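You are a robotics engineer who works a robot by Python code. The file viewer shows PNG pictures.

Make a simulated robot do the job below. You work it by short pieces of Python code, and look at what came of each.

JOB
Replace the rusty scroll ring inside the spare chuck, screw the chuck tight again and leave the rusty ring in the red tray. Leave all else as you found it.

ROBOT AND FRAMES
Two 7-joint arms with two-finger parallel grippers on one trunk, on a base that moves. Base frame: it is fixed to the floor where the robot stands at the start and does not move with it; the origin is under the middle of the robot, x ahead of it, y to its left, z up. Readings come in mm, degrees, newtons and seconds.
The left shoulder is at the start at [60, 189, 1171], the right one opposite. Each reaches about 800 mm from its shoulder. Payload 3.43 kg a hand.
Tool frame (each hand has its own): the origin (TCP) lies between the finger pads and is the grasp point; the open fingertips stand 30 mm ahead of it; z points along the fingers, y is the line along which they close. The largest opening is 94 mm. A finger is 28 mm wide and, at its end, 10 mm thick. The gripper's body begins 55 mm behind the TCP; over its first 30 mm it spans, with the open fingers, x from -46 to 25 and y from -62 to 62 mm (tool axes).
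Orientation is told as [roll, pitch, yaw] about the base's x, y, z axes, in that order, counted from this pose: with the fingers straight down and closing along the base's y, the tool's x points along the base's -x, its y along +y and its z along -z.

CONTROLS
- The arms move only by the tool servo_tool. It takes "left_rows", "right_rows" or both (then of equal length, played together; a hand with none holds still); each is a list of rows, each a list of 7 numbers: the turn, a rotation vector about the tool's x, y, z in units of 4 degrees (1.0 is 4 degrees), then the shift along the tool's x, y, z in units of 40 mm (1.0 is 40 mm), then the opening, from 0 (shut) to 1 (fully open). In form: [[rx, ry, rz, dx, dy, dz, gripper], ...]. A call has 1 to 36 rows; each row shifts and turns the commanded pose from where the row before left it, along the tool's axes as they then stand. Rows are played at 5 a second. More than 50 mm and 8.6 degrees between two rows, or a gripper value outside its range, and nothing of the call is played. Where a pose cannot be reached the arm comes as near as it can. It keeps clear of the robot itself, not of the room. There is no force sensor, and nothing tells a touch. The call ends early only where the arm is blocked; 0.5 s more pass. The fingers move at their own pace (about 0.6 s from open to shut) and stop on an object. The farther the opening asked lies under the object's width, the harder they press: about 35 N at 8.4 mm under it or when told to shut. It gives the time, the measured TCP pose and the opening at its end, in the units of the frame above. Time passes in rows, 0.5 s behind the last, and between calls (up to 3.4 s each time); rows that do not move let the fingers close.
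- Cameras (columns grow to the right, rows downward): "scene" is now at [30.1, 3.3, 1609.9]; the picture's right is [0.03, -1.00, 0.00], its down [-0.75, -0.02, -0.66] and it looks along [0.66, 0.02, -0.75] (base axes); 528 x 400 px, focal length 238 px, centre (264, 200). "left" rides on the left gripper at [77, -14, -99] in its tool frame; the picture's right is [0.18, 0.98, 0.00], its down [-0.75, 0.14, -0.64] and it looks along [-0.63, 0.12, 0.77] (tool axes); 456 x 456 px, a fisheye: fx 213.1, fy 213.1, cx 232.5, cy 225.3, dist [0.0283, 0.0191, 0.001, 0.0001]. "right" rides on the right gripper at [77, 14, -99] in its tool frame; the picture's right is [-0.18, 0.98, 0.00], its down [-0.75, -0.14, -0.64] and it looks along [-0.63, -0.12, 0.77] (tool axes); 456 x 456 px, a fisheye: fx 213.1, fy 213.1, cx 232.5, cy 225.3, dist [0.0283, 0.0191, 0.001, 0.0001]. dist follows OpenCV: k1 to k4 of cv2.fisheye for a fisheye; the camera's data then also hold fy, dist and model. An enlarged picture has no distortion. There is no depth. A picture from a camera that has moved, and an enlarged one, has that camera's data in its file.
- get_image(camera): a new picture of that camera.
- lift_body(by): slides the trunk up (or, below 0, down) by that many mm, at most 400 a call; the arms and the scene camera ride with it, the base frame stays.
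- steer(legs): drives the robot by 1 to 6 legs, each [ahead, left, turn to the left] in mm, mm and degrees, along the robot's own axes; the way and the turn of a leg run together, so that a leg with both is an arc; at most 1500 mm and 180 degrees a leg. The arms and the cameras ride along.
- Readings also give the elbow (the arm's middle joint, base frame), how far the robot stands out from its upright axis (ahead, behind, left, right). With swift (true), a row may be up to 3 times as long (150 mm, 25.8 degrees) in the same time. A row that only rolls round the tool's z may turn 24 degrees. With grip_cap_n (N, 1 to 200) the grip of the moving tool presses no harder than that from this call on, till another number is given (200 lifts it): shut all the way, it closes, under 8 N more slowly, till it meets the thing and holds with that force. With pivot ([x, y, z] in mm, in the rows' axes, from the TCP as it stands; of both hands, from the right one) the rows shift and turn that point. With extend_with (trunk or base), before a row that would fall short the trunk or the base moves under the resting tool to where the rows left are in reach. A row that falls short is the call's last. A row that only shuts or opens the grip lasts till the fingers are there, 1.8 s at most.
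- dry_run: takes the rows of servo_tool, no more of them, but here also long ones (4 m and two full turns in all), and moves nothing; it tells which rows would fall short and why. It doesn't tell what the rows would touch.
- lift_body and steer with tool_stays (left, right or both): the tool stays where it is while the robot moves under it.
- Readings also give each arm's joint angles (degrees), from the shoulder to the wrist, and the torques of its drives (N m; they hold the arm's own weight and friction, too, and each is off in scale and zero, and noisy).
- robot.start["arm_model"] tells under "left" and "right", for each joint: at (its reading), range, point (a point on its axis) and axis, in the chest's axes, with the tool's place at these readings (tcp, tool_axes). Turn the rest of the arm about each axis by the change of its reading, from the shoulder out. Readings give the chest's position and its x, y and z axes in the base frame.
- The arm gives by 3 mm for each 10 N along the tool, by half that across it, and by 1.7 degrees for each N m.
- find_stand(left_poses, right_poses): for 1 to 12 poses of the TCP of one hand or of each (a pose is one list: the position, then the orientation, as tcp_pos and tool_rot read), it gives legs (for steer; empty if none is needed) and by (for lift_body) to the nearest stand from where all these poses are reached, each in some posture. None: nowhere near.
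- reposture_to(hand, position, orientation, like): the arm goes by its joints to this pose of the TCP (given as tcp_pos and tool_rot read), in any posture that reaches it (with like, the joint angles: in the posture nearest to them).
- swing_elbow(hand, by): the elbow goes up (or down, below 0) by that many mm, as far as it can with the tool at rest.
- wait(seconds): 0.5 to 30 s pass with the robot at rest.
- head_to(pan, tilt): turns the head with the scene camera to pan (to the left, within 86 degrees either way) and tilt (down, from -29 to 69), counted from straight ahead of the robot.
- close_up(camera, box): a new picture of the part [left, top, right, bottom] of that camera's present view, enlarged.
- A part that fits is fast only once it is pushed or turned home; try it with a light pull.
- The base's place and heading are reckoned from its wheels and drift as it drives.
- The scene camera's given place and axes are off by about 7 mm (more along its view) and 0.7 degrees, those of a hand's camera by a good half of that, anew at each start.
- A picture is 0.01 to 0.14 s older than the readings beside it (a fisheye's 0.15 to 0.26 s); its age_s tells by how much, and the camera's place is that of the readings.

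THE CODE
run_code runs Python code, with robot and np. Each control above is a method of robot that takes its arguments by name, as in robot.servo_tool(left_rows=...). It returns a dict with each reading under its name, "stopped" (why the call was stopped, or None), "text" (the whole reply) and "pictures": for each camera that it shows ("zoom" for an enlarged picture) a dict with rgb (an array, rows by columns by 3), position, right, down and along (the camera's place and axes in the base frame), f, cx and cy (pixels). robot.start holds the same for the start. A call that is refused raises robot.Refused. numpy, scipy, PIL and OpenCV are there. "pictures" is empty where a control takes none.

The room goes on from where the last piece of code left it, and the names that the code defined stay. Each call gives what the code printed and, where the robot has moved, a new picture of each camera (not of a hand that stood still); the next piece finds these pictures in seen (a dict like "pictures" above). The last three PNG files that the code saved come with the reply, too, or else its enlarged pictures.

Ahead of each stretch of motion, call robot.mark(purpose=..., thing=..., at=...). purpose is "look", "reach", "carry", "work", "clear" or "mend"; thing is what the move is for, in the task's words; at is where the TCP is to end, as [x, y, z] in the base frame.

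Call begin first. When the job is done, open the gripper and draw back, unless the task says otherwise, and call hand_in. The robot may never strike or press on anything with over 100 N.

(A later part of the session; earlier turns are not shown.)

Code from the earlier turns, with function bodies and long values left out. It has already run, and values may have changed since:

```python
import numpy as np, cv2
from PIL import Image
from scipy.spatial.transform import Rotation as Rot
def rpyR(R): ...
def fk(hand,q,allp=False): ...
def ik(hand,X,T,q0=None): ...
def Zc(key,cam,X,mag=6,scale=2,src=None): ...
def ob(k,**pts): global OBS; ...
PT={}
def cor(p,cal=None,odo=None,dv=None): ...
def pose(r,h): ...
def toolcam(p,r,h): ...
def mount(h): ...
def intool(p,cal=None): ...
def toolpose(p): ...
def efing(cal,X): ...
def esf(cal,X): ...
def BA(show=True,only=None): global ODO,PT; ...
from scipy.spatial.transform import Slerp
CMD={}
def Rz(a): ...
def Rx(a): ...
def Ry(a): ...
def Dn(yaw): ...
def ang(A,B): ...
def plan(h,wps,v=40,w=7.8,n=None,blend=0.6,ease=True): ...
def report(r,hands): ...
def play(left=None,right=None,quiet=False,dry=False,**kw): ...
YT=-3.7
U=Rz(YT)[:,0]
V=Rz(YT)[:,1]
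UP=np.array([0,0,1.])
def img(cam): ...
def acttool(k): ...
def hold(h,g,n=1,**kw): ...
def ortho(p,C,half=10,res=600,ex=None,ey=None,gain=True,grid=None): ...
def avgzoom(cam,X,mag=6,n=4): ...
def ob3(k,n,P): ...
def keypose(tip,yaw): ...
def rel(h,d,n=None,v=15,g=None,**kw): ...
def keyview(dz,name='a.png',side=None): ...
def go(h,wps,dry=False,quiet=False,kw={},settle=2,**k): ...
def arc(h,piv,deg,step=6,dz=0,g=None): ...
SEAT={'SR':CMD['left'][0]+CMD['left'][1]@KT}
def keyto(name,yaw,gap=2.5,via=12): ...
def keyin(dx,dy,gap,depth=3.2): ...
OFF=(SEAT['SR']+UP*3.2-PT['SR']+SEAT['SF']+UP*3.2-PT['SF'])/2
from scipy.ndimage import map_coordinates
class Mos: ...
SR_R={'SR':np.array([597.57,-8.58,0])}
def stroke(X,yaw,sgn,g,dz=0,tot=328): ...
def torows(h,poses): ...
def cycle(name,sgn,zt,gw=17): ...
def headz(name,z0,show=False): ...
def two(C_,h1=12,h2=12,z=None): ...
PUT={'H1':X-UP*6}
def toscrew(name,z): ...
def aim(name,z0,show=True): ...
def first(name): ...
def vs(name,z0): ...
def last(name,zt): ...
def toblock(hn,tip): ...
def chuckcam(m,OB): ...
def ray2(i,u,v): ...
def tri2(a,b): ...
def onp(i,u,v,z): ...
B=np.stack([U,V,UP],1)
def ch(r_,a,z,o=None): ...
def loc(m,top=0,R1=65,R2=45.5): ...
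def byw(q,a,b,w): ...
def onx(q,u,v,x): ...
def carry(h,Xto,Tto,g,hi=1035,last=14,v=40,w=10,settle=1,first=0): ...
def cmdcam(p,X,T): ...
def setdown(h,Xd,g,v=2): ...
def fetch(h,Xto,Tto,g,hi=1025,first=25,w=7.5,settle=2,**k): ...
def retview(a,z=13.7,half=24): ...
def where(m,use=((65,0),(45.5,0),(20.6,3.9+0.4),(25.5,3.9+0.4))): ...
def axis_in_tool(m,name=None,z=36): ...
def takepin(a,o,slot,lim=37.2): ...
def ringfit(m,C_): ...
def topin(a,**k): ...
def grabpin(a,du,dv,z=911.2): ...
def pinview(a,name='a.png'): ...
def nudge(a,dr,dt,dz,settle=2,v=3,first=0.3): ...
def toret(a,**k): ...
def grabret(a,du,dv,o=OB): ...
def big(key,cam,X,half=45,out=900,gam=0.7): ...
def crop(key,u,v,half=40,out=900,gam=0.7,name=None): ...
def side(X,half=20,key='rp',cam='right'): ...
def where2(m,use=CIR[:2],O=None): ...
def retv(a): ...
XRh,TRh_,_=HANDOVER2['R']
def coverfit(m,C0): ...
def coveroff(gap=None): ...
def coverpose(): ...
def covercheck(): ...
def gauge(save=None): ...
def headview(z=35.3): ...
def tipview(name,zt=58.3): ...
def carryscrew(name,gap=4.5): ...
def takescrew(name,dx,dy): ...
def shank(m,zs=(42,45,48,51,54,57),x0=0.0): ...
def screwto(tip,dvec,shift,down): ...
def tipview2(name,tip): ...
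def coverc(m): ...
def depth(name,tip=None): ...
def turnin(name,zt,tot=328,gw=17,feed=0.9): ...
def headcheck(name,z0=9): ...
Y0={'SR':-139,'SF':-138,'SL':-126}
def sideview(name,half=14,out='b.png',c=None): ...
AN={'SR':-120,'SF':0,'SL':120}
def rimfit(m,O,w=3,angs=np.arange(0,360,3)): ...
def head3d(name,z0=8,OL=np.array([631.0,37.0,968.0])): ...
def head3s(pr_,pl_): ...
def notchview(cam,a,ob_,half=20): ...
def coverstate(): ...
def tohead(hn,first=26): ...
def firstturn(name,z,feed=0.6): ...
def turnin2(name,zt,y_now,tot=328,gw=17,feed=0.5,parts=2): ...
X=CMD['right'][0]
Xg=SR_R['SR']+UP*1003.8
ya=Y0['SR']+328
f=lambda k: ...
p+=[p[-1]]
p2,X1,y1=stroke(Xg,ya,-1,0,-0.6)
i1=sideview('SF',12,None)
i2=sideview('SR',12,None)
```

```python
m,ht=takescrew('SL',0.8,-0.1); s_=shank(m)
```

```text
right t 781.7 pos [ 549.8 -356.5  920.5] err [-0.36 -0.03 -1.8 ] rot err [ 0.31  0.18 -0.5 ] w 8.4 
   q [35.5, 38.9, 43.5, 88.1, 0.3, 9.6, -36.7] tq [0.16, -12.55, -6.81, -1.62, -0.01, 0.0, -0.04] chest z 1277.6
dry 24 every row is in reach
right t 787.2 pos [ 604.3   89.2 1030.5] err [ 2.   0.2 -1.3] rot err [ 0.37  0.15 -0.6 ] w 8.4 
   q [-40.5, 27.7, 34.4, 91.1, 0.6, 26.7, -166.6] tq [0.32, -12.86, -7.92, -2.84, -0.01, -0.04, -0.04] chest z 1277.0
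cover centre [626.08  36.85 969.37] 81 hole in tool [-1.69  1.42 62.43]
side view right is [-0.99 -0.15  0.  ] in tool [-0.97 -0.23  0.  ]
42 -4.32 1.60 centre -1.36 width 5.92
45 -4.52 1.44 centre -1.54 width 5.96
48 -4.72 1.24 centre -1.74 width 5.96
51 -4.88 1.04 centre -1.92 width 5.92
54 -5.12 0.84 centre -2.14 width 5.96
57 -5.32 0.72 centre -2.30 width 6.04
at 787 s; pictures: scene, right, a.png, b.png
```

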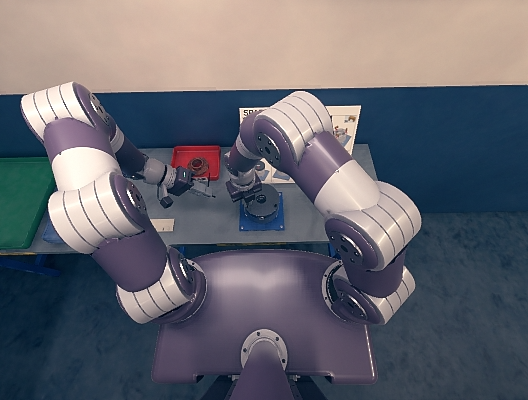

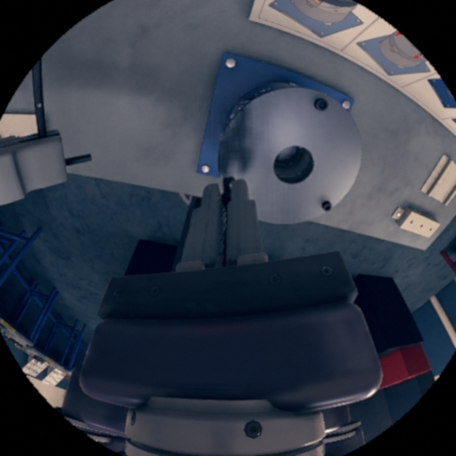

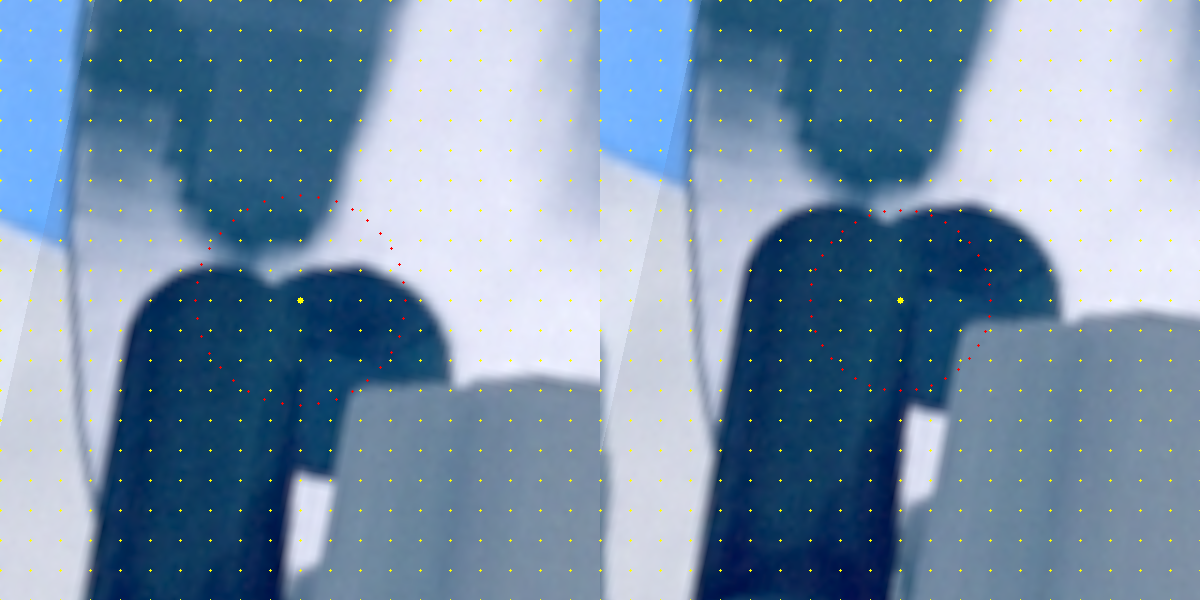

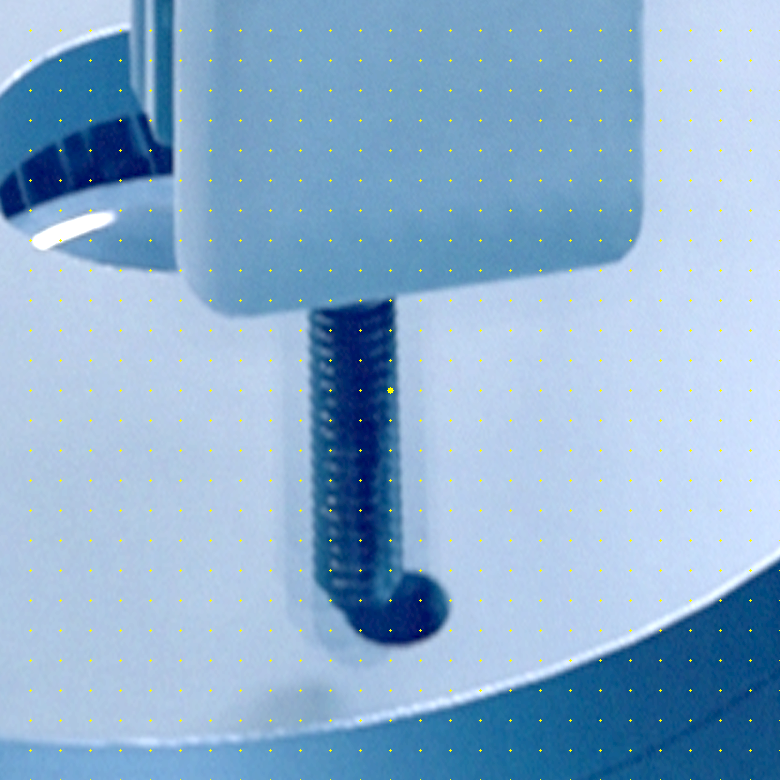

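```python
TIP=[1.05,-2.2,58.3]; DV_=[-0.013,-0.063,1]
screwto(TIP,DV_,[-3.4,3.65],2.6); m=tipview2('SL',TIP)
```

```text
right t 788.3 pos [ 597.8   87.2 1027.3] err [-0.64 -0.26 -1.9 ] rot err [ 0.12 -0.01 -0.32] w 8.4 
   q [-42.8, 27.4, 35.2, 91.6, -8.4, 26.2, -156.5] tq [-0.12, -12.9, -8.04, -2.68, -0.01, -0.06, -0.06] chest z 1277.0
cover centre [626.06  38.2  969.06] 77 hole - tip (x,y of tool, gap) 1.1490943483833496 -1.2895552232539715 1.8410680416370724
side view right in tool [-0.97 -0.23 -0.03]
at 788 s; pictures: scene, right, a.png
```

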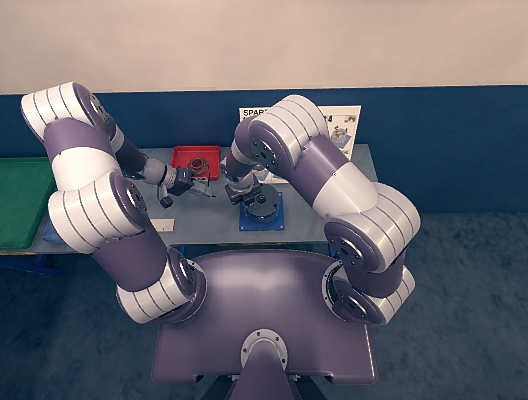

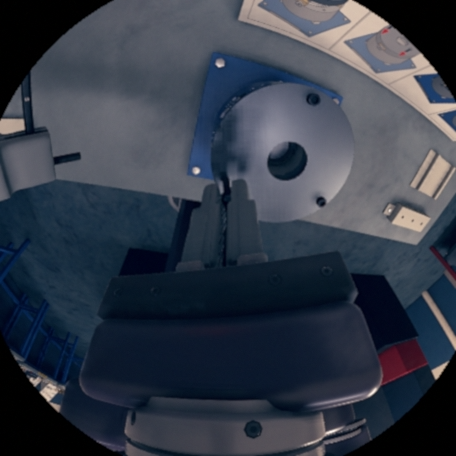

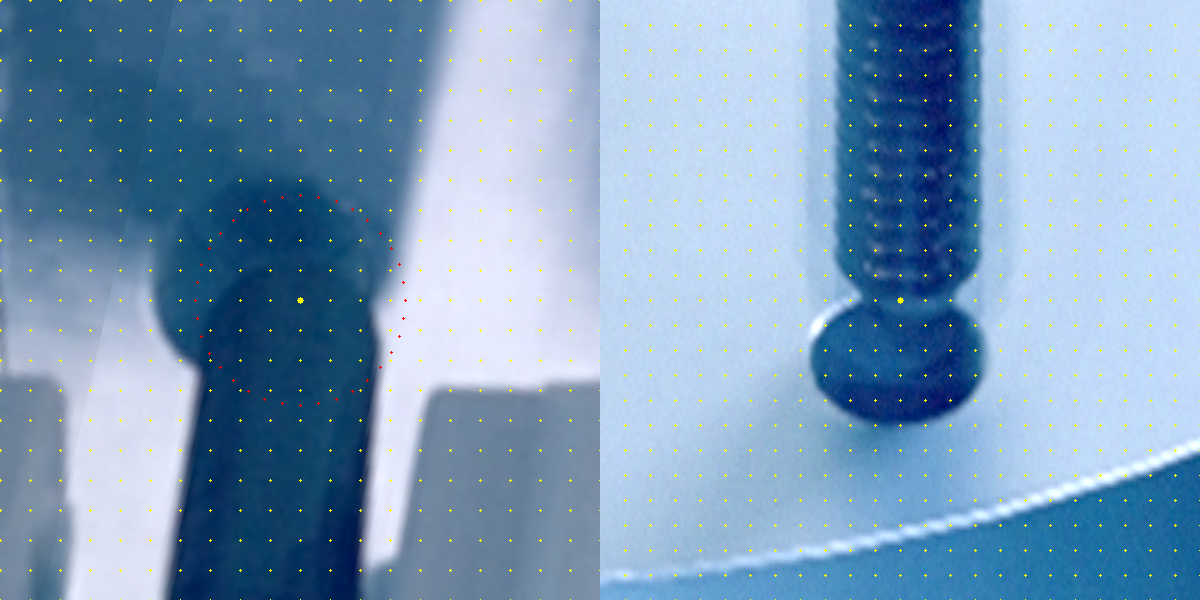

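```python
X,T,g=CMD['right']; s=T@[0.55,-1.05,0]; s[2]=0; Xa=X+s
go('right',[(Xa-UP*0.9,T,0,1.0),(Xa-UP*4,T,0,1.6),(Xa-UP*21,T,0,5),(Xa-UP*25.6,T,0,2)],blend=0,ease=False); m,c=depth('SL'); print(CMD['right'][0]+CMD['right'][1]@[1.4,-0.3,28])
```

```text
right t 790.8 pos [ 600.5   89.  1002.4] err [ 1.94  0.36 -1.2 ] rot err [ 0.12 -0.01 -0.32] w 8.4 
   q [-43.0, 31.1, 36.3, 89.4, -9.2, 23.6, -155.4] tq [-0.03, -13.06, -8.37, -2.92, 0.08, 0.11, -0.07] chest z 1276.9
cover centre [625.88  37.44 968.79] tip below cover top 23.49 hole - tip [ 0.29 -0.31]
[600.74  87.95 975.66]
at 791 s; pictures: scene, right, b.png
```

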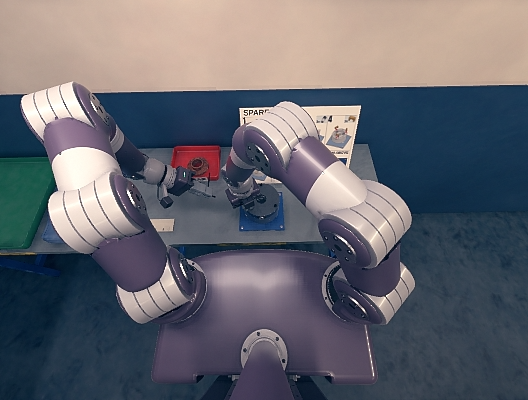

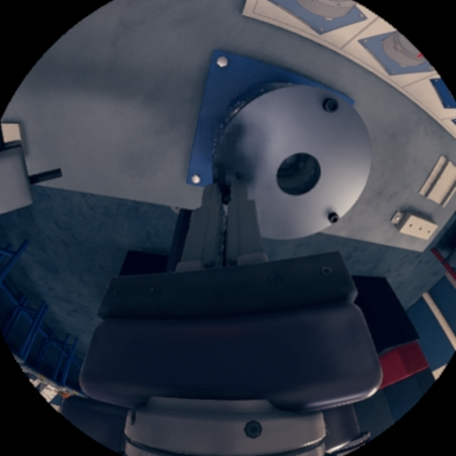

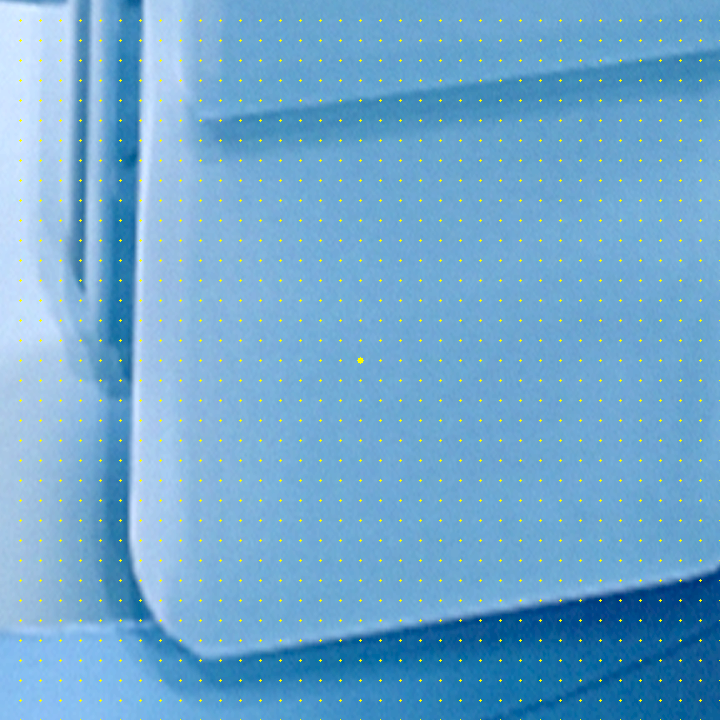

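```python
SR_R['SL']=np.array([601.5,88.4,0]); name='SL'
robot.mark(purpose='work',thing='third screw, turned in by hand',at=(SR_R[name]+UP*1003).tolist())
y=Y0[name]+328; ecc=np.array([1.4,-0.2,0]); X0=SR_R[name]+UP*1003.3
p=plan('right',[(X0-Dn(y)@ecc,Dn(y),0,2)],w=1.8,ease=False)
p2,X1,y1=stroke(X0,y,-1,0,-0.4); p2=[(X_-T_@ecc,T_,g_) for X_,T_,g_ in p2]
r=play(right=p+p2+[p2[-1]],swift=True); r=play(right=[(p2[-1][0],Dn(y1),17),(X1,Dn(y1),17),(X1,Dn(y1),17)],quiet=True); headcheck('SL',7.8)
```

```text
right t 794.8 pos [ 601.6   86.2 1001.4] err [ 0.76 -0.95 -1.5 ] rot err [-0.1  0.2 -0.3] w 8.3 
   q [-40.6, 31.6, 35.6, 89.6, 0.2, 23.3, 161.6] tq [-0.61, -13.13, -8.68, -3.45, 0.24, -0.24, -0.04] chest z 1277.0
cover [626.29  37.36 969.45] head top over cover 9.24 n 26 across -0.60
at 796 s; pictures: scene, right, a.png
```

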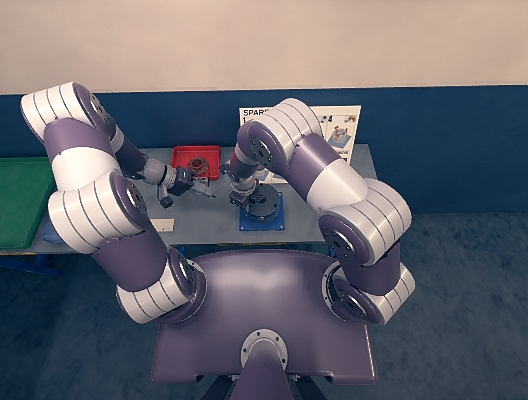

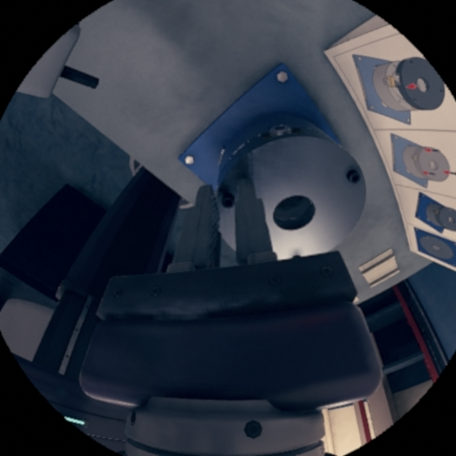

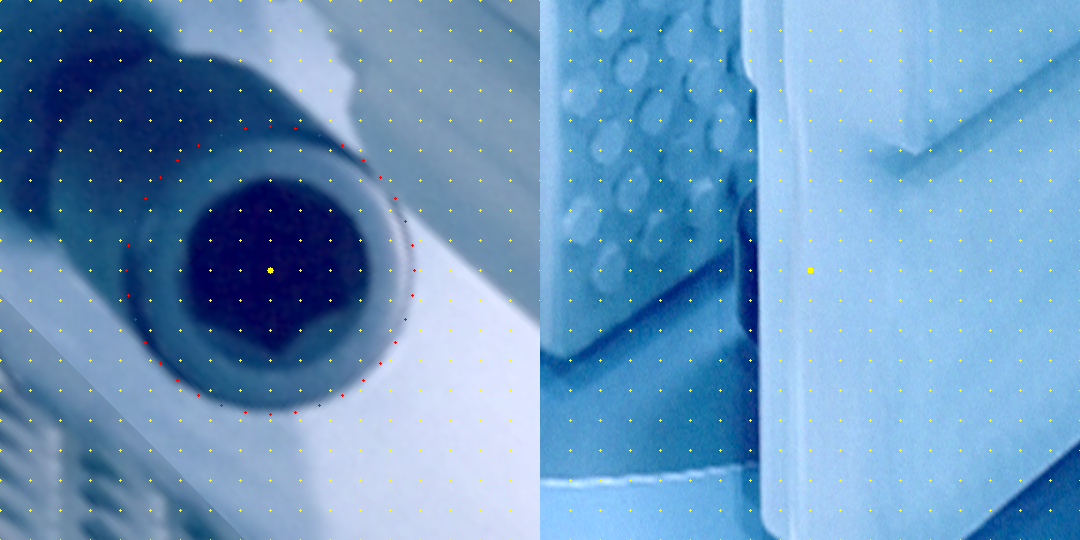

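```python
turnin('SL',1003.5,feed=0.7); headcheck('SL',8.3)
```

```text
right t 803.4 pos [ 602.8   87.3 1001.7] err [ 1.3 -1.1 -1.1] rot err [-0.16  0.12 -0.6 ] w 8.7 
   q [-40.7, 31.6, 35.9, 88.9, -0.1, 23.6, 162.2] tq [0.3, -12.73, -8.37, -3.01, 0.04, 0.06, -0.05] chest z 1277.0
cover [626.32  37.67 968.65] head top over cover 8.68 n 25 across -0.49
at 804 s; pictures: scene, a.png
```

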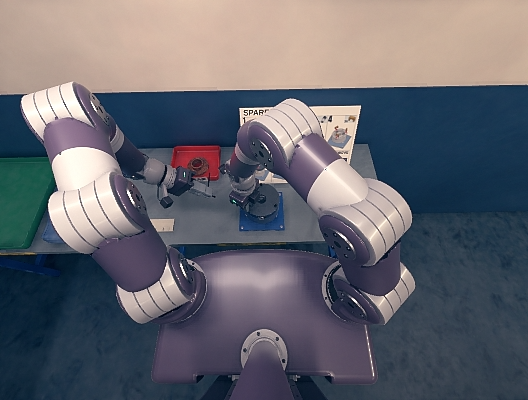

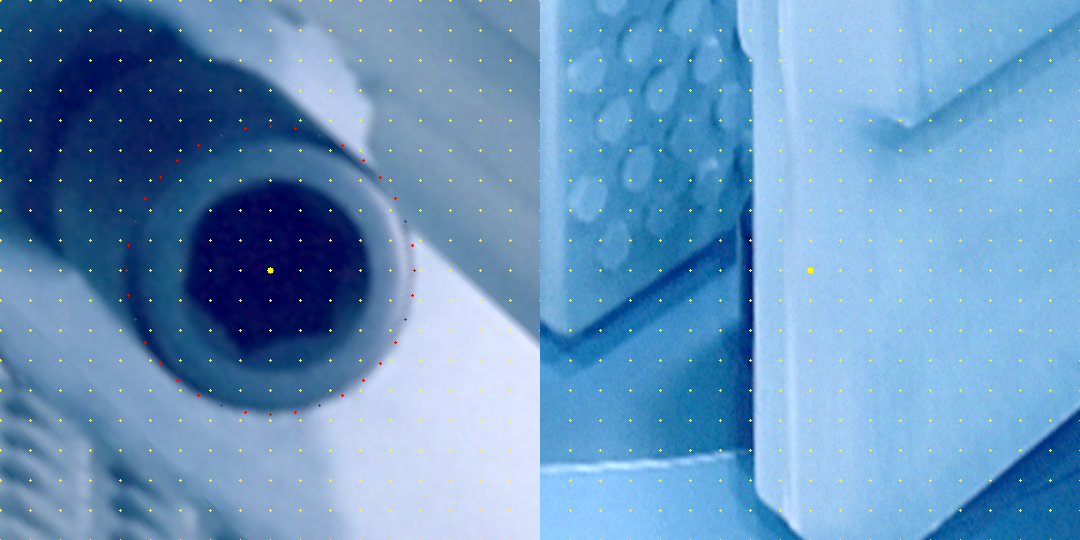

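```python
turnin('SL',1003.1,feed=0.5); headcheck('SL',7.7); Image.open('a.png').crop((0,0,540,540)).save('a.png')
X=CMD['right'][0]
r=play(right=[(X,Dn(y),17) for y in (-118,-94,-82,-82,-82)])
sideview('SL')
```

```text
right t 811.6 pos [ 604.5   88.1 1000.5] err [ 3.  -0.3 -2.1] rot err [ 0.26  0.18 -0.2 ] w 8.7 
   q [-40.5, 31.6, 36.0, 89.0, 0.8, 23.3, 160.8] tq [-0.04, -14.03, -9.44, -3.1, -0.07, 0.04, -0.09] chest z 1276.9
cover [626.04  37.7  969.03] head top over cover 6.59 n 31 across -0.10
right t 813.5 pos [ 603.    87.9 1000.7] err [ 1.5 -0.5 -1.9] rot err [-0.11  0.09 -0.2 ] w 16.7 
   q [-40.7, 31.5, 36.1, 89.1, -0.2, 23.3, 117.9] tq [0.16, -13.13, -7.91, -2.74, 0.09, 0.0, 0.0] chest z 1277.0
elevation 35.83914697344234
at 814 s; pictures: scene, right, a.png, b.png
```

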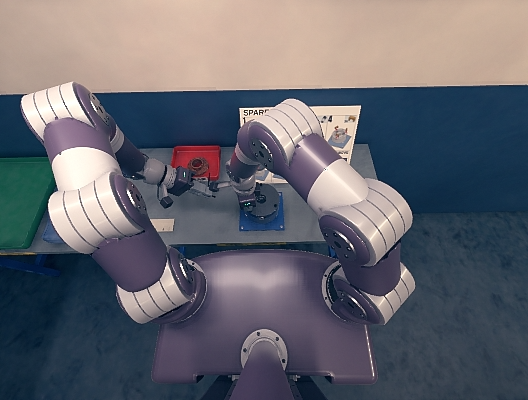

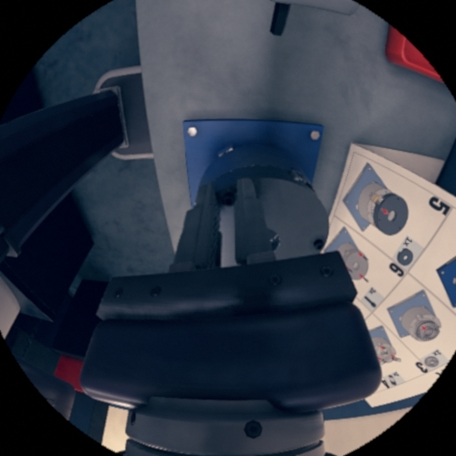

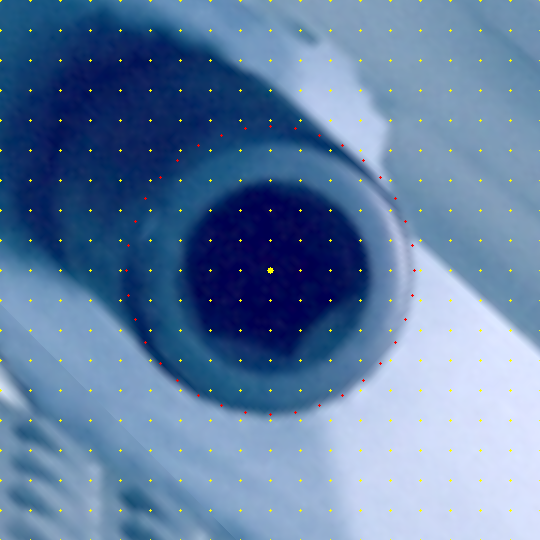

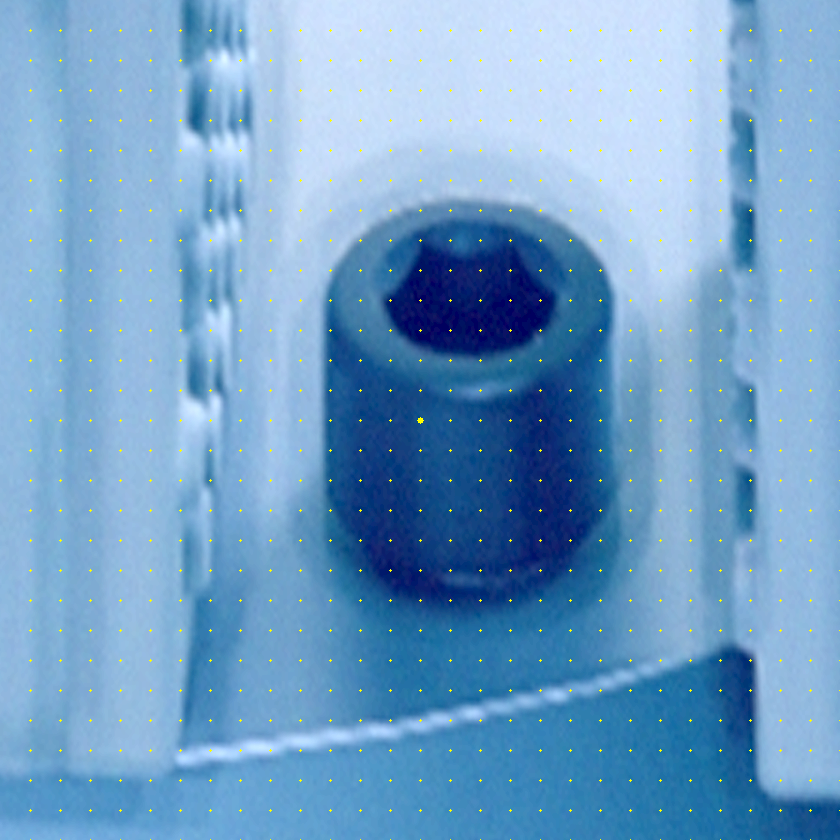

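```python
turnin2('SL',1003.0,-82,feed=0.4); headcheck('SL',6.3); Image.open('a.png').crop((0,0,540,540)).save('a.png')
X=CMD['right'][0]
r=play(right=[(X,Dn(y),17) for y in (-118,-94,-82,-82,-82)])
sideview('SL')
```

```text
right t 820.5 pos [ 603.4   88.2 1000.5] err [ 1.9 -0.2 -2.1] rot err [ 0.24  0.32 -0.6 ] w 8.6 
   q [-40.5, 31.6, 35.8, 89.4, 0.9, 23.1, 161.2] tq [-0.97, -13.11, -7.65, -2.09, 0.08, 0.29, -0.05] chest z 1277.8
cover [627.86  37.83 969.73] head top over cover 6.41 n 29 across -0.28
right t 822.1 pos [ 603.    87.4 1002.6] err [ 1.5 -1.   0. ] rot err [-0.11  0.09 -0.3 ] w 17.5 
   q [-40.7, 31.5, 35.8, 89.3, 0.1, 23.3, 117.8] tq [0.31, -12.67, -7.94, -3.04, 0.08, 0.03, -0.01] chest z 1278.2
elevation 35.85224065591874
at 822 s; pictures: scene, a.png, b.png
```

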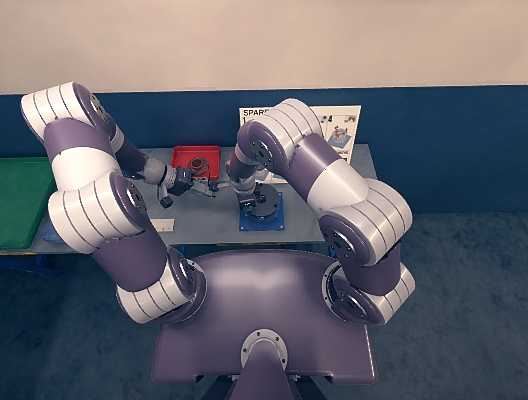

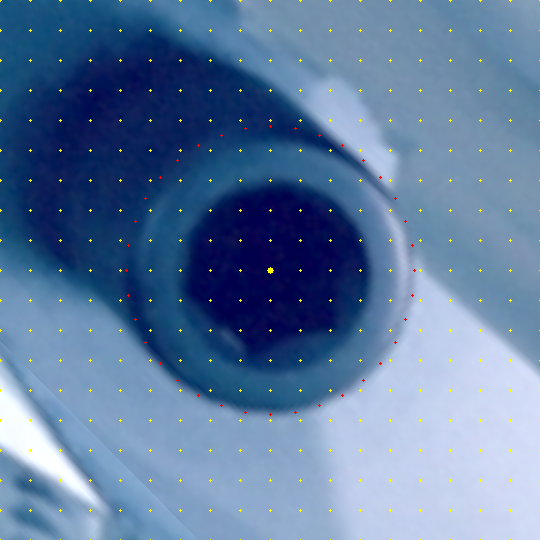

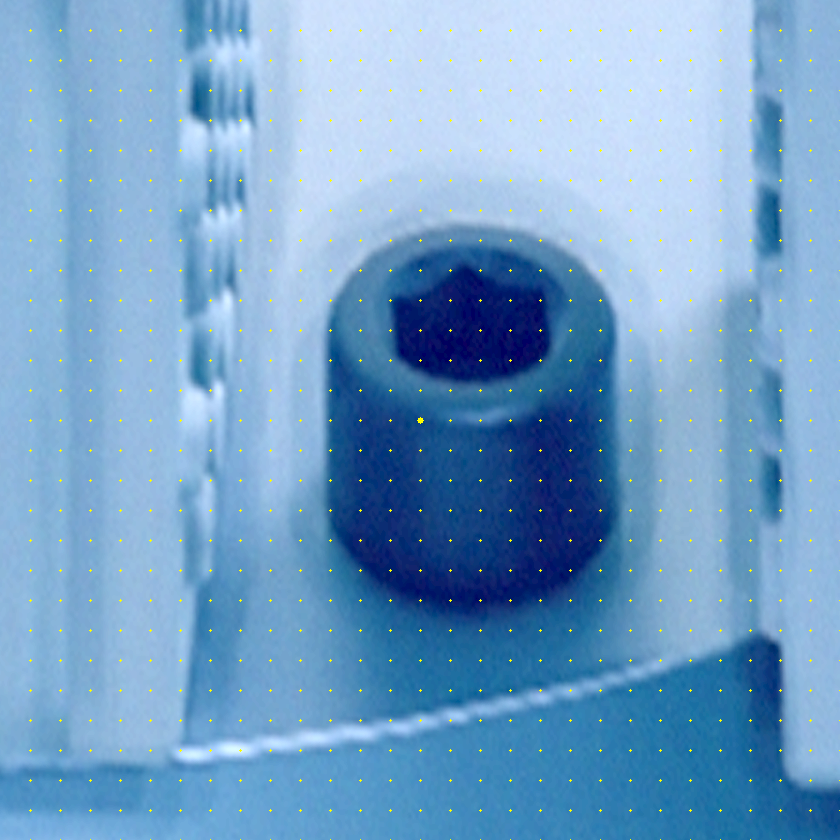

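```python
def sockfit(m,C_,w=1.2,ap=2.58,Rc=3.1,img_=True):
    """C_: head top centre (rough). Gives centre and the direction of a corner (from U, mod 60)"""
    cam=m.cam0(); C_=np.array(C_,float); res=0.04; half=7.0; n=int(2*half/res)
    a=(n/2-0.5-np.arange(n))*res; I=m.sample(C_+a[:,None,None]*U+a[None,:,None]*V).mean(2); I=cv2.GaussianBlur(I.astype(np.float32),(0,0),1.5)
    cu=B.T@(cam-C_); an=np.arctan2(-cu[1],-cu[0])
    def S(u,v,z=0):
        k=cu[2]/(cu[2]-z); u=cu[0]+(u-cu[0])*k; v=cu[1]+(v-cu[1])*k
        return map_coordinates(I,[n/2-0.5-u/res,n/2-0.5-v/res],order=1,mode='nearest')
    tn=an+np.pi+np.radians(np.arange(-70,71,5)); tf=an+np.radians(np.arange(-75,76,3))
    def score(du,dv,th):
        s1=(S(du+(Rc+0.15)*np.cos(tn),dv+(Rc+0.15)*np.sin(tn))-S(du+(Rc-0.15)*np.cos(tn),dv+(Rc-0.15)*np.sin(tn))).mean()
        ph=(tf-np.radians(th))%(np.pi/3)-np.pi/6; r_=ap/np.cos(ph); z=-(Rc-r_)
        s2=(S(du+(r_+0.15)*np.cos(tf),dv+(r_+0.15)*np.sin(tf),z)-S(du+(r_-0.15)*np.cos(tf),dv+(r_-0.15)*np.sin(tf),z)).mean()
        return s1+1.5*s2
    g=np.arange(-w,w+0.01,0.15); best=max((score(x,y,t),x,y,t) for x in g for y in g for t in range(0,60,10))
    from scipy.optimize import minimize
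    o=minimize(lambda p:-score(p[0],p[1],p[2]*20),[best[1],best[2],best[3]/20],method='Nelder-Mead',options=dict(xatol=0.005,fatol=0.005,initial_simplex=np.array([best[1],best[2],best[3]/20])+np.r_[np.zeros((1,3)),np.eye(3)*0.15]))
    du,dv,th=o.x; th=(th*20)%60; c=C_+U*du+V*dv
    im=m.ortho(c,6,420)
    for t in np.radians(th+np.arange(0,360,60)): cv2.circle(im,(int(round(210-35*2.98*np.sin(t))),int(round(210-35*2.98*np.cos(t)))),3,(255,0,0),-1)
    return c,th,-o.fun,im
m=Mos('right',mag=6); c,nr=rimfit(m,np.array([627.0,38.0,969.0])); ml=Mos('left',mag=6); cl,nl=rimfit(ml,np.array([631.5,36.5,968.5]),4); print(c,cl)
rows=[]
for mm,cc in ((m,c),(ml,cl)):
    ims=[]
    for nme in ('SL','SF','SR'):
        p_,th,sc,im=sockfit(mm,ch(56,AN[nme],6.2,cc),w=2.1); print(mm.cam,nme,p_,'corner %.1f score %.1f'%(th,sc)); ims.append(im)
    rows.append(np.hstack(ims))
Image.fromarray(np.vstack(rows)).save('a.png')
Image.fromarray(ml.ortho([5,0,47],10,600,ex=[1,0,0],ey=[0,-1,0],base=False,grid=1)).save('b.png')
print(PT,OFF)
```

```text
[629.37  34.37 964.84] [631.89  36.14 968.28]
right SL [603.15  82.53 971.04] corner 20.9 score 19.6
right SF [685.45  29.94 971.04] corner 15.1 score 27.9
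right SR [598.95 -11.59 971.04] corner 17.3 score 0.9
left SL [604.67  85.63 974.48] corner 14.5 score 14.0
left SF [689.98  30.4  974.48] corner 24.0 score 32.3
left SR [602.13  -8.58 974.48] corner 8.1 score 1.7
{'H1': array([ 552.82, -277.69,  879.1 ]), 'H2': array([ 550.23, -317.6 ,  879.09]), 'H3': array([ 547.73, -357.56,  879.08]), 'SF': array([682.91,  34.53, 975.78]), 'SL': array([602.79,  87.94, 975.78]), 'SR': array([596.74,  -8.23, 975.78]), 'bBL': array([701.19, 107.08, 873.31]), 'bBR': array([691.81, -40.16, 873.31]), 'bFL': array([563.89, 116.05, 873.31]), 'bFR': array([554.33, -31.32, 873.3 ]), 'kBL': array([ 573.95, -259.06,  879.09]), 'kBR': array([ 566.41, -378.79,  879.06]), 'kFL': array([ 534.11, -256.17,  879.07]), 'kFR': array([ 526.64, -376.03,  879.09]), 'kb': array([ 554.78, -245.69,  866.1 ]), 'key5': array([ 636.47, -322.83,  876.3 ]), 'keyshort': array([ 664.14, -364.72,  873.64]), 'keytip': array([ 639.96, -281.34,  872.04]), 'pBL': array([ 692.65, -272.05,  861.54]), 'pFL': array([ 613.76, -266.64,  861.51]), 'pFR': array([ 606.79, -376.01,  861.53]), 'kt7': array([ 587.91,   13.29, 1055.16])} [ 1.9  -0.96 -0.6 ]
at 822 s; pictures: a.png, b.png
```

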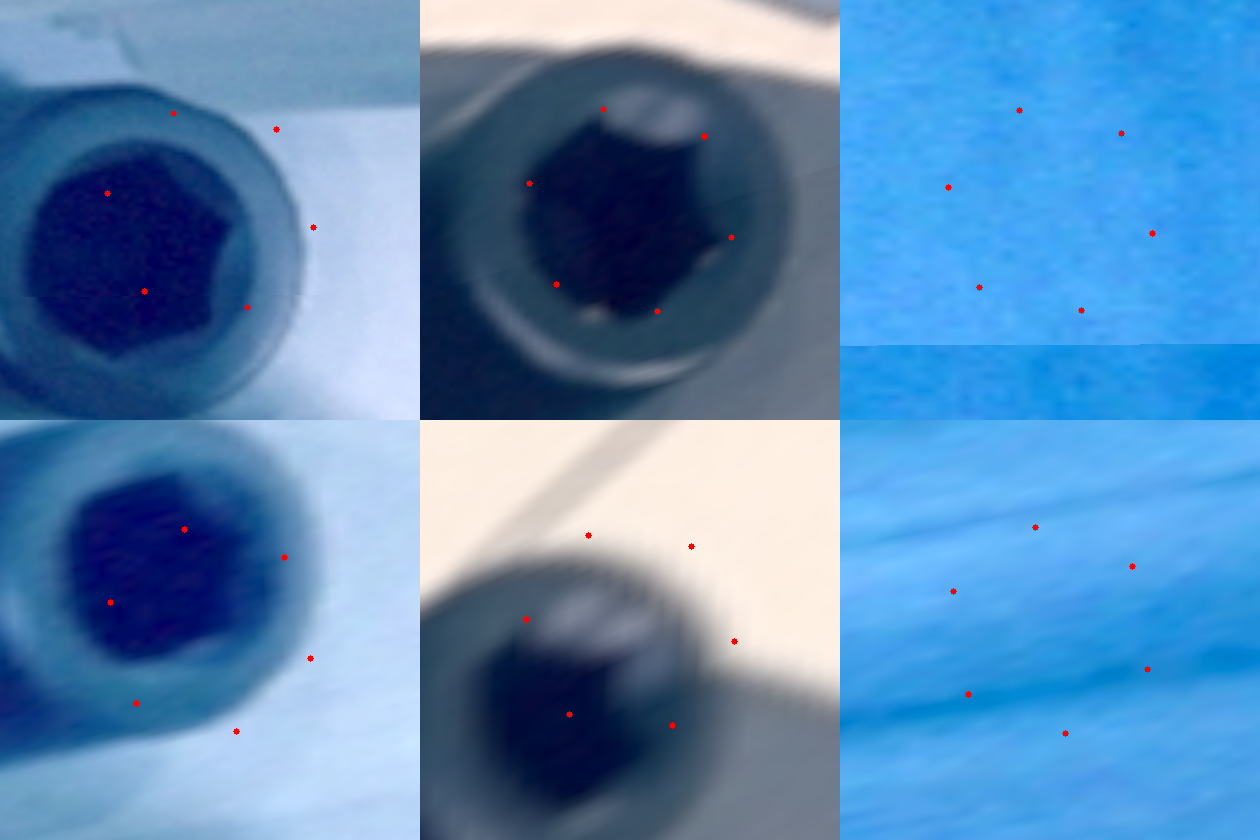

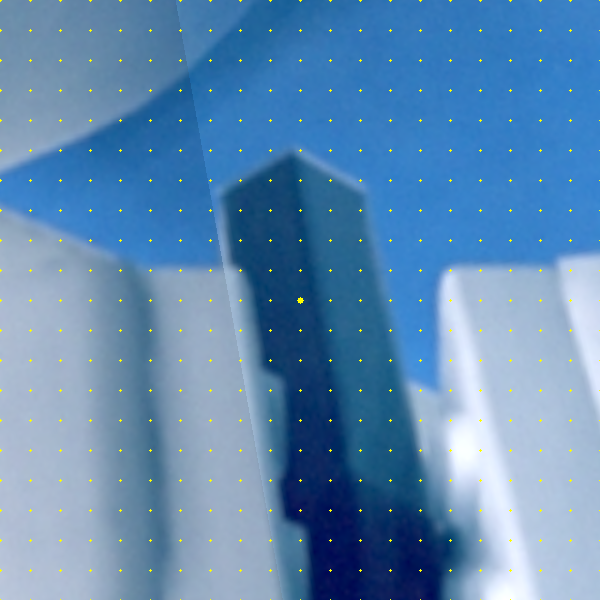

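```python
KT=np.array([7.2,-0.25,47.0]); SOCK={'SL':46.7,'SF':15.0,'SR':43.0}
WR2=np.array([620,-150,1055.])
X,T,_=CMD['right']; sl=Slerp([0,1],Rot.from_matrix([Dn(-25),TRh_]))
pr=plan('right',[(X+UP*16,Dn(-76),20,8),(X+UP*34+[3,-50,0],Dn(-42),22),(np.array([612,-50,1050.]),sl(0.15).as_matrix(),22),(WR2,TRh_,22)],v=32,w=12,blend=0.5)
yk=YT+SOCK['SL']+60; tip=SEAT['SL']+UP*(3.2+3.0); Xk,Tk=keypose(tip,yk)
XL,TL,_=CMD['left']
pl=[tuple(CMD['left'])]*5+plan('left',[(np.array([628,180,1048.]),Dn(YT+15),0),(Xk+UP*20+[4,25,0],Dn(yk-25),0),(Xk+UP*9,Tk,0,15),(Xk,Tk,0,4)],v=30,w=12,blend=0.5); pl+=[pl[-1]]*2
N=max(len(pl),len(pr))
for i in range(N):
    a_,b_=pl[min(i,len(pl)-1)],pr[min(i,len(pr)-1)]; print(i,a_[0].round(),b_[0].round(),round(np.linalg.norm(a_[0]-b_[0])))
robot.mark(purpose='reach',thing='near left screw, with the hex key',at=Xk.tolist())
assert play(left=pl,right=pr,dry=True)
r=play(left=pl,right=pr,swift=True); keyview(3.0)
```

```text
0 [ 640.  225. 1045.] [ 602.   88. 1005.] 147
1 [ 640.  225. 1045.] [ 602.   88. 1012.] 146
2 [ 640.  225. 1045.] [ 602.   83. 1020.] 149
3 [ 640.  225. 1045.] [ 603.   68. 1026.] 162
4 [ 640.  225. 1045.] [ 604.   51. 1032.] 178
5 [ 639.  221. 1045.] [ 605.   29. 1038.] 195
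6 [ 636.  211. 1046.] [ 608.   -0. 1042.] 214
7 [ 633.  200. 1047.] [ 610.  -31. 1047.] 232
8 [ 631.  190. 1047.] [ 613.  -60. 1050.] 250
9 [ 627.  179. 1048.] [ 615.  -88. 1052.] 267
10 [ 624.  168. 1047.] [ 617. -115. 1053.] 284
11 [ 620.  158. 1047.] [ 619. -141. 1055.] 299
12 [ 617.  148. 1047.] [ 620. -150. 1055.] 298
13 [ 613.  137. 1046.] [ 620. -150. 1055.] 288
14 [ 609.  127. 1046.] [ 620. -150. 1055.] 277
15 [ 606.  116. 1043.] [ 620. -150. 1055.] 267
16 [ 604.  105. 1039.] [ 620. -150. 1055.] 256
17 [ 603.   97. 1034.] [ 620. -150. 1055.] 248
18 [ 603.   95. 1030.] [ 620. -150. 1055.] 247
19 [ 603.   95. 1027.] [ 620. -150. 1055.] 247
20 [ 603.   95. 1025.] [ 620. -150. 1055.] 247
21 [ 603.   95. 1025.] [ 620. -150. 1055.] 247
22 [ 603.   95. 1025.] [ 620. -150. 1055.] 247
dry 23 every row is in reach
left t 827.7 pos [ 599.7   94.1 1027.1] err [-2.86 -0.6   1.82] rot err [ 0.19  0.04 -0.  ] w 4.3 
   q [-22.9, 34.3, 14.0, 122.1, -0.8, 9.7, 131.8] tq [-0.3, -7.84, -7.55, -2.09, -0.18, 0.11, 0.03] chest z 1281.8
right t 827.7 pos [ 619.8 -150.4 1052.4] err [-0.2 -0.4 -2.6] rot err [ 0.23  0.39 -0.5 ] w 21.0 
   q [21.5, 25.7, 46.0, 88.3, 52.7, 55.2, -66.9] tq [-0.36, -12.08, -7.36, -1.99, 0.34, 0.79, 0.02] chest z 1281.8
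at 828 s; pictures: scene, right, left, a.png
```

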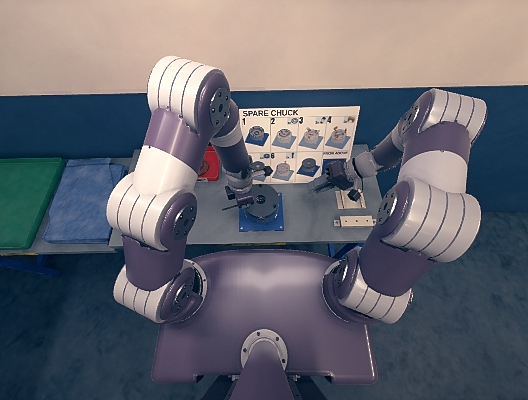

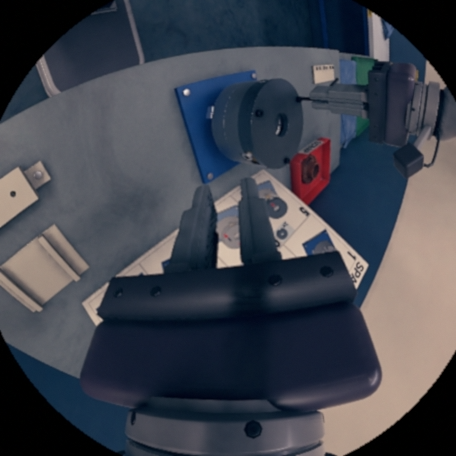

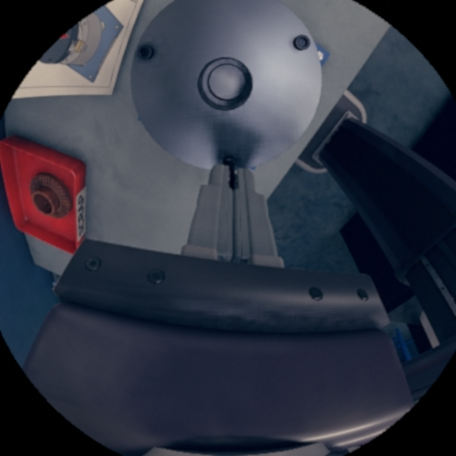

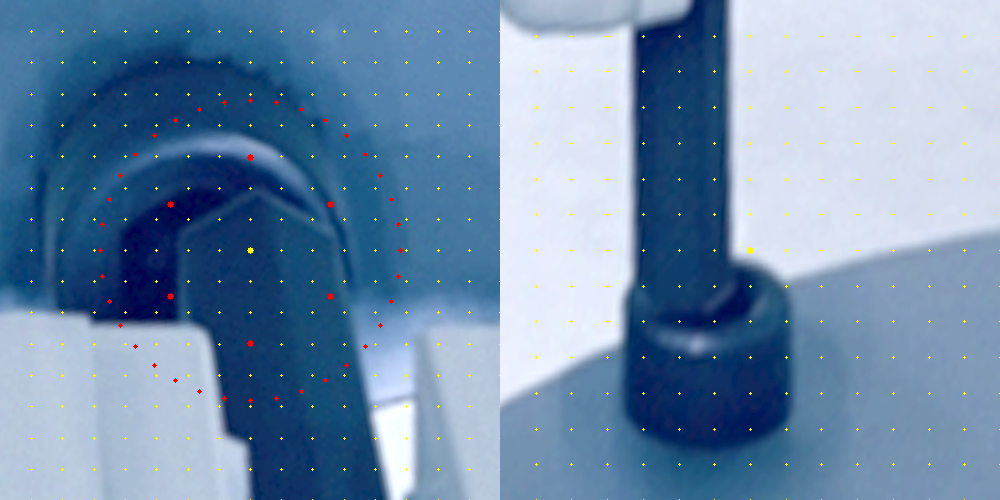

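```python
X,T,_=CMD['left']; go('left',[(X+T@[-0.45,-1.4,0.3],T,0,1.5)],blend=0,ease=False); keyview(1.0)
```

```text
left t 828.5 pos [ 599.8   94.8 1024.5] err [-4.02 -0.65 -0.48] rot err [ 0.29  0.07 -0.  ] w 4.3 
   q [-22.9, 34.4, 14.0, 122.0, -0.8, 9.5, 131.8] tq [-0.25, -8.3, -7.38, -1.68, -0.1, 0.08, -0.01] chest z 1281.8
at 829 s; pictures: scene, a.png
```

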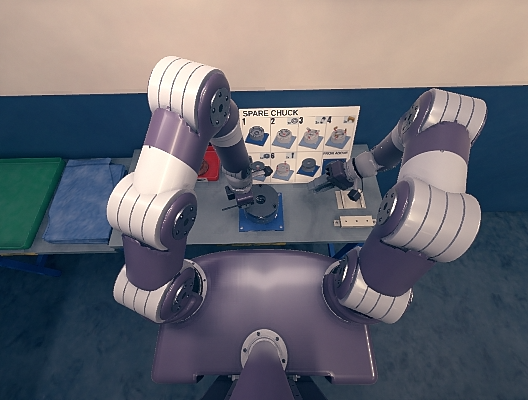

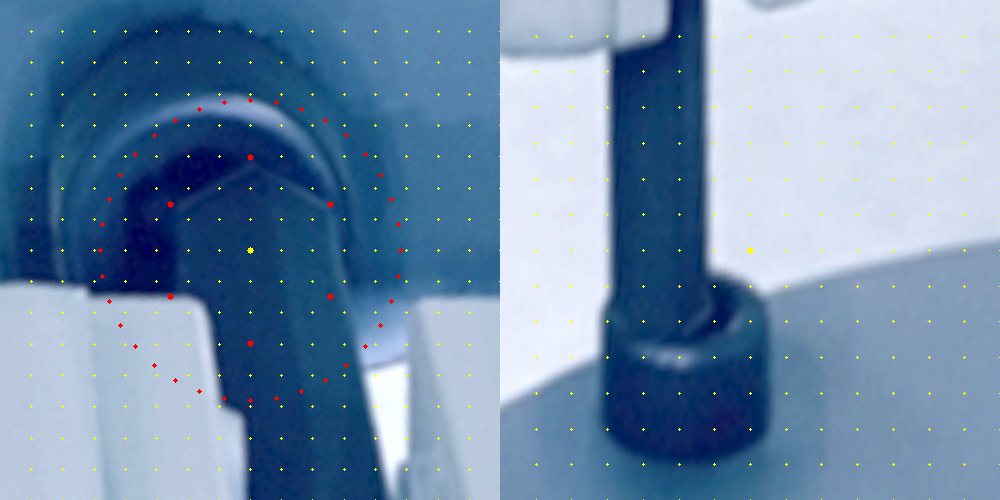

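```python
X,T,_=CMD['left']; go('left',[(X+T@[0.15,-1.1,-0.1],T,0,1.5)],blend=0,ease=False); keyview(0.5)
```

```text
left t 829.2 pos [ 603.3   95.7 1026.6] err [-1.63  0.15  1.52] rot err [ 0.29  0.07 -0.  ] w 4.3 
   q [-22.5, 34.5, 13.9, 121.8, -0.8, 9.8, 131.4] tq [-0.34, -8.2, -7.42, -1.66, -0.16, -0.01, 0.03] chest z 1281.8
at 829 s; pictures: scene, a.png
```

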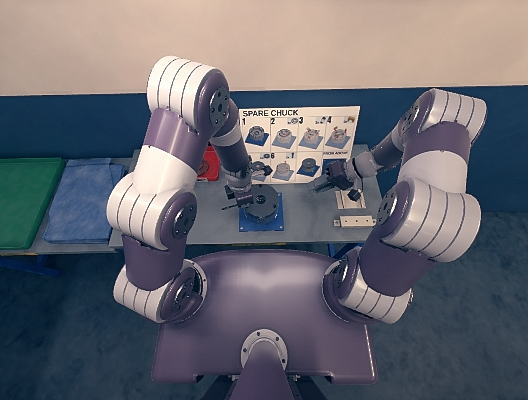

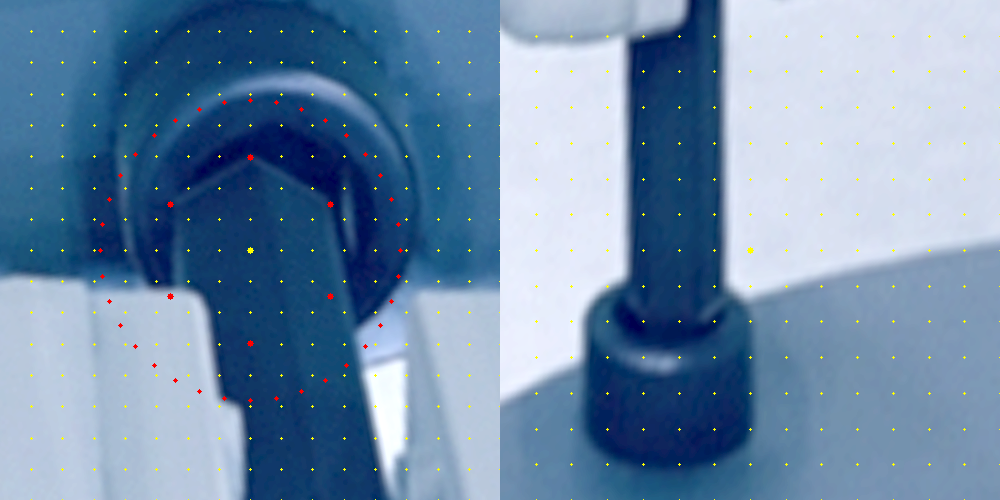

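```python
X,T,_=CMD['left']; Xa=X+T@[0.4,0.45,0]
go('left',[(Xa-UP*0.6,T,0,0.9),(Xa-UP*3.2,T,0,1.4)],blend=0,ease=False); keyview(-1.5)
```

```text
left t 830.3 pos [ 601.8   94.9 1023.5] err [-2.78 -0.16  1.62] rot err [ 0.31 -0.03 -0.  ] w 4.3 
   q [-22.9, 34.8, 14.1, 121.6, -1.4, 9.4, 132.3] tq [-0.81, -7.92, -7.16, -1.58, -0.08, 0.02, 0.02] chest z 1281.8
at 830 s; pictures: scene, a.png
```

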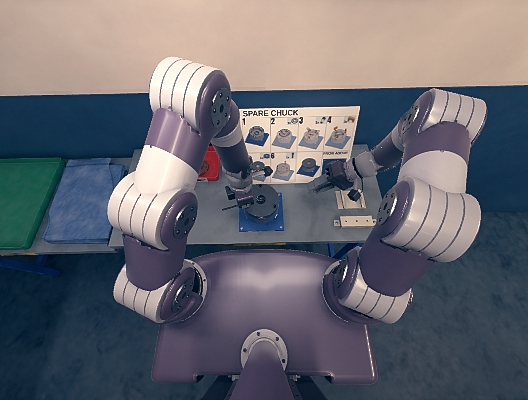

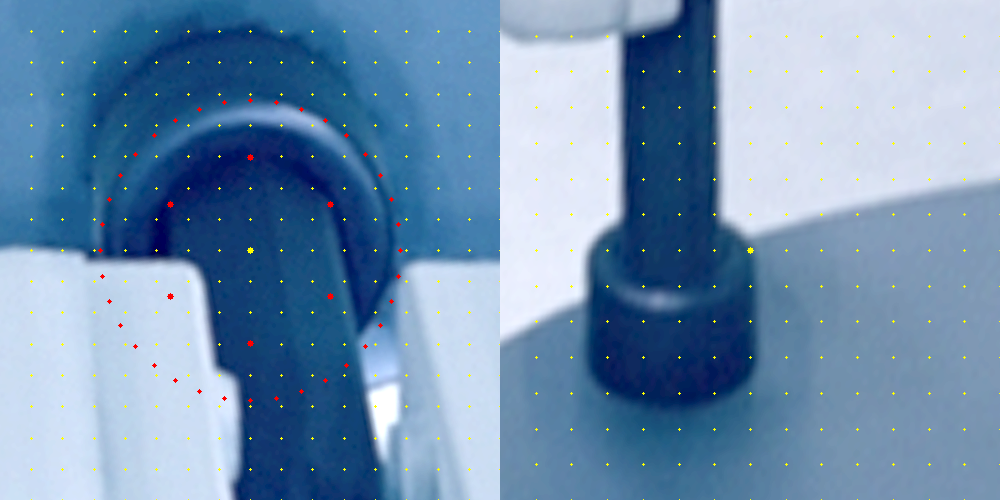

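```python
robot.mark(purpose='work',thing='near left screw, tightened with the hex key',at=(CMD['left'][0]-UP*1.3).tolist())
X,T,_=CMD['left']; r=play(left=[(X-UP*1.1,T,0)],quiet=True)
def keyturn(deg,step=7):
    r=play(left=arc('left',KT,-deg,step,-deg/360),quiet=True)
    Xa,Ta=pose(r,'left'); Xc,Tc,_=CMD['left']; lag=np.degrees(Rot.from_matrix(Ta@Tc.T).as_rotvec()); tq=r['left_joint torques']
    print('yaw %.1f lag %.2f J7 %.2f w %.1f'%(rpyR(Tc)[2],lag[2],tq[6],r['left_gripper_width']),'err',Xa-Xc,tq); return lag[2],tq[6],r['left_gripper_width']
tot=0
while tot<168:
    lag,t7,w_=keyturn(21); tot+=21
    if abs(t7)>0.2 or lag>0.7 or w_>4.9: break
print(tot); keyview(-3.3)
```

```text
yaw 82.0 lag -0.20 J7 -0.03 w 4.3 err [-4.1   0.13  0.78] [-0.62, -8.48, -7.34, -1.83, 0.01, -0.02, -0.03]
yaw 61.0 lag 0.00 J7 -0.08 w 4.3 err [-2.81  0.18  0.14] [0.36, -8.17, -7.9, -2.43, -0.08, -0.01, -0.08]
yaw 40.0 lag -0.20 J7 -0.05 w 4.3 err [-2.1  -0.52  0.7 ] [0.9, -8.52, -9.11, -3.52, -0.1, -0.51, -0.05]
yaw 19.0 lag -0.10 J7 -0.02 w 4.3 err [-2.17 -0.78  1.56] [0.57, -8.75, -9.4, -4.11, -0.35, -0.49, -0.02]
yaw -2.0 lag -0.00 J7 0.11 w 4.3 err [-3.55 -0.6   1.32] [0.47, -9.24, -9.4, -4.03, -0.24, -0.78, 0.11]
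yaw -23.0 lag 0.10 J7 -0.15 w 4.3 err [-3.57  0.08  0.97] [0.27, -9.22, -9.17, -3.72, -0.01, -0.7, -0.15]
yaw -44.0 lag 0.10 J7 -0.20 w 4.3 err [-3.7   0.52  0.83] [-0.57, -9.25, -9.82, -4.8, -0.03, -0.97, -0.2]
yaw -65.0 lag 0.70 J7 -0.46 w 4.6 err [-2.31 -0.08  1.29] [-1.17, -9.09, -9.86, -5.0, -0.51, -0.81, -0.46]
168
at 838 s; pictures: scene, left, a.png
```

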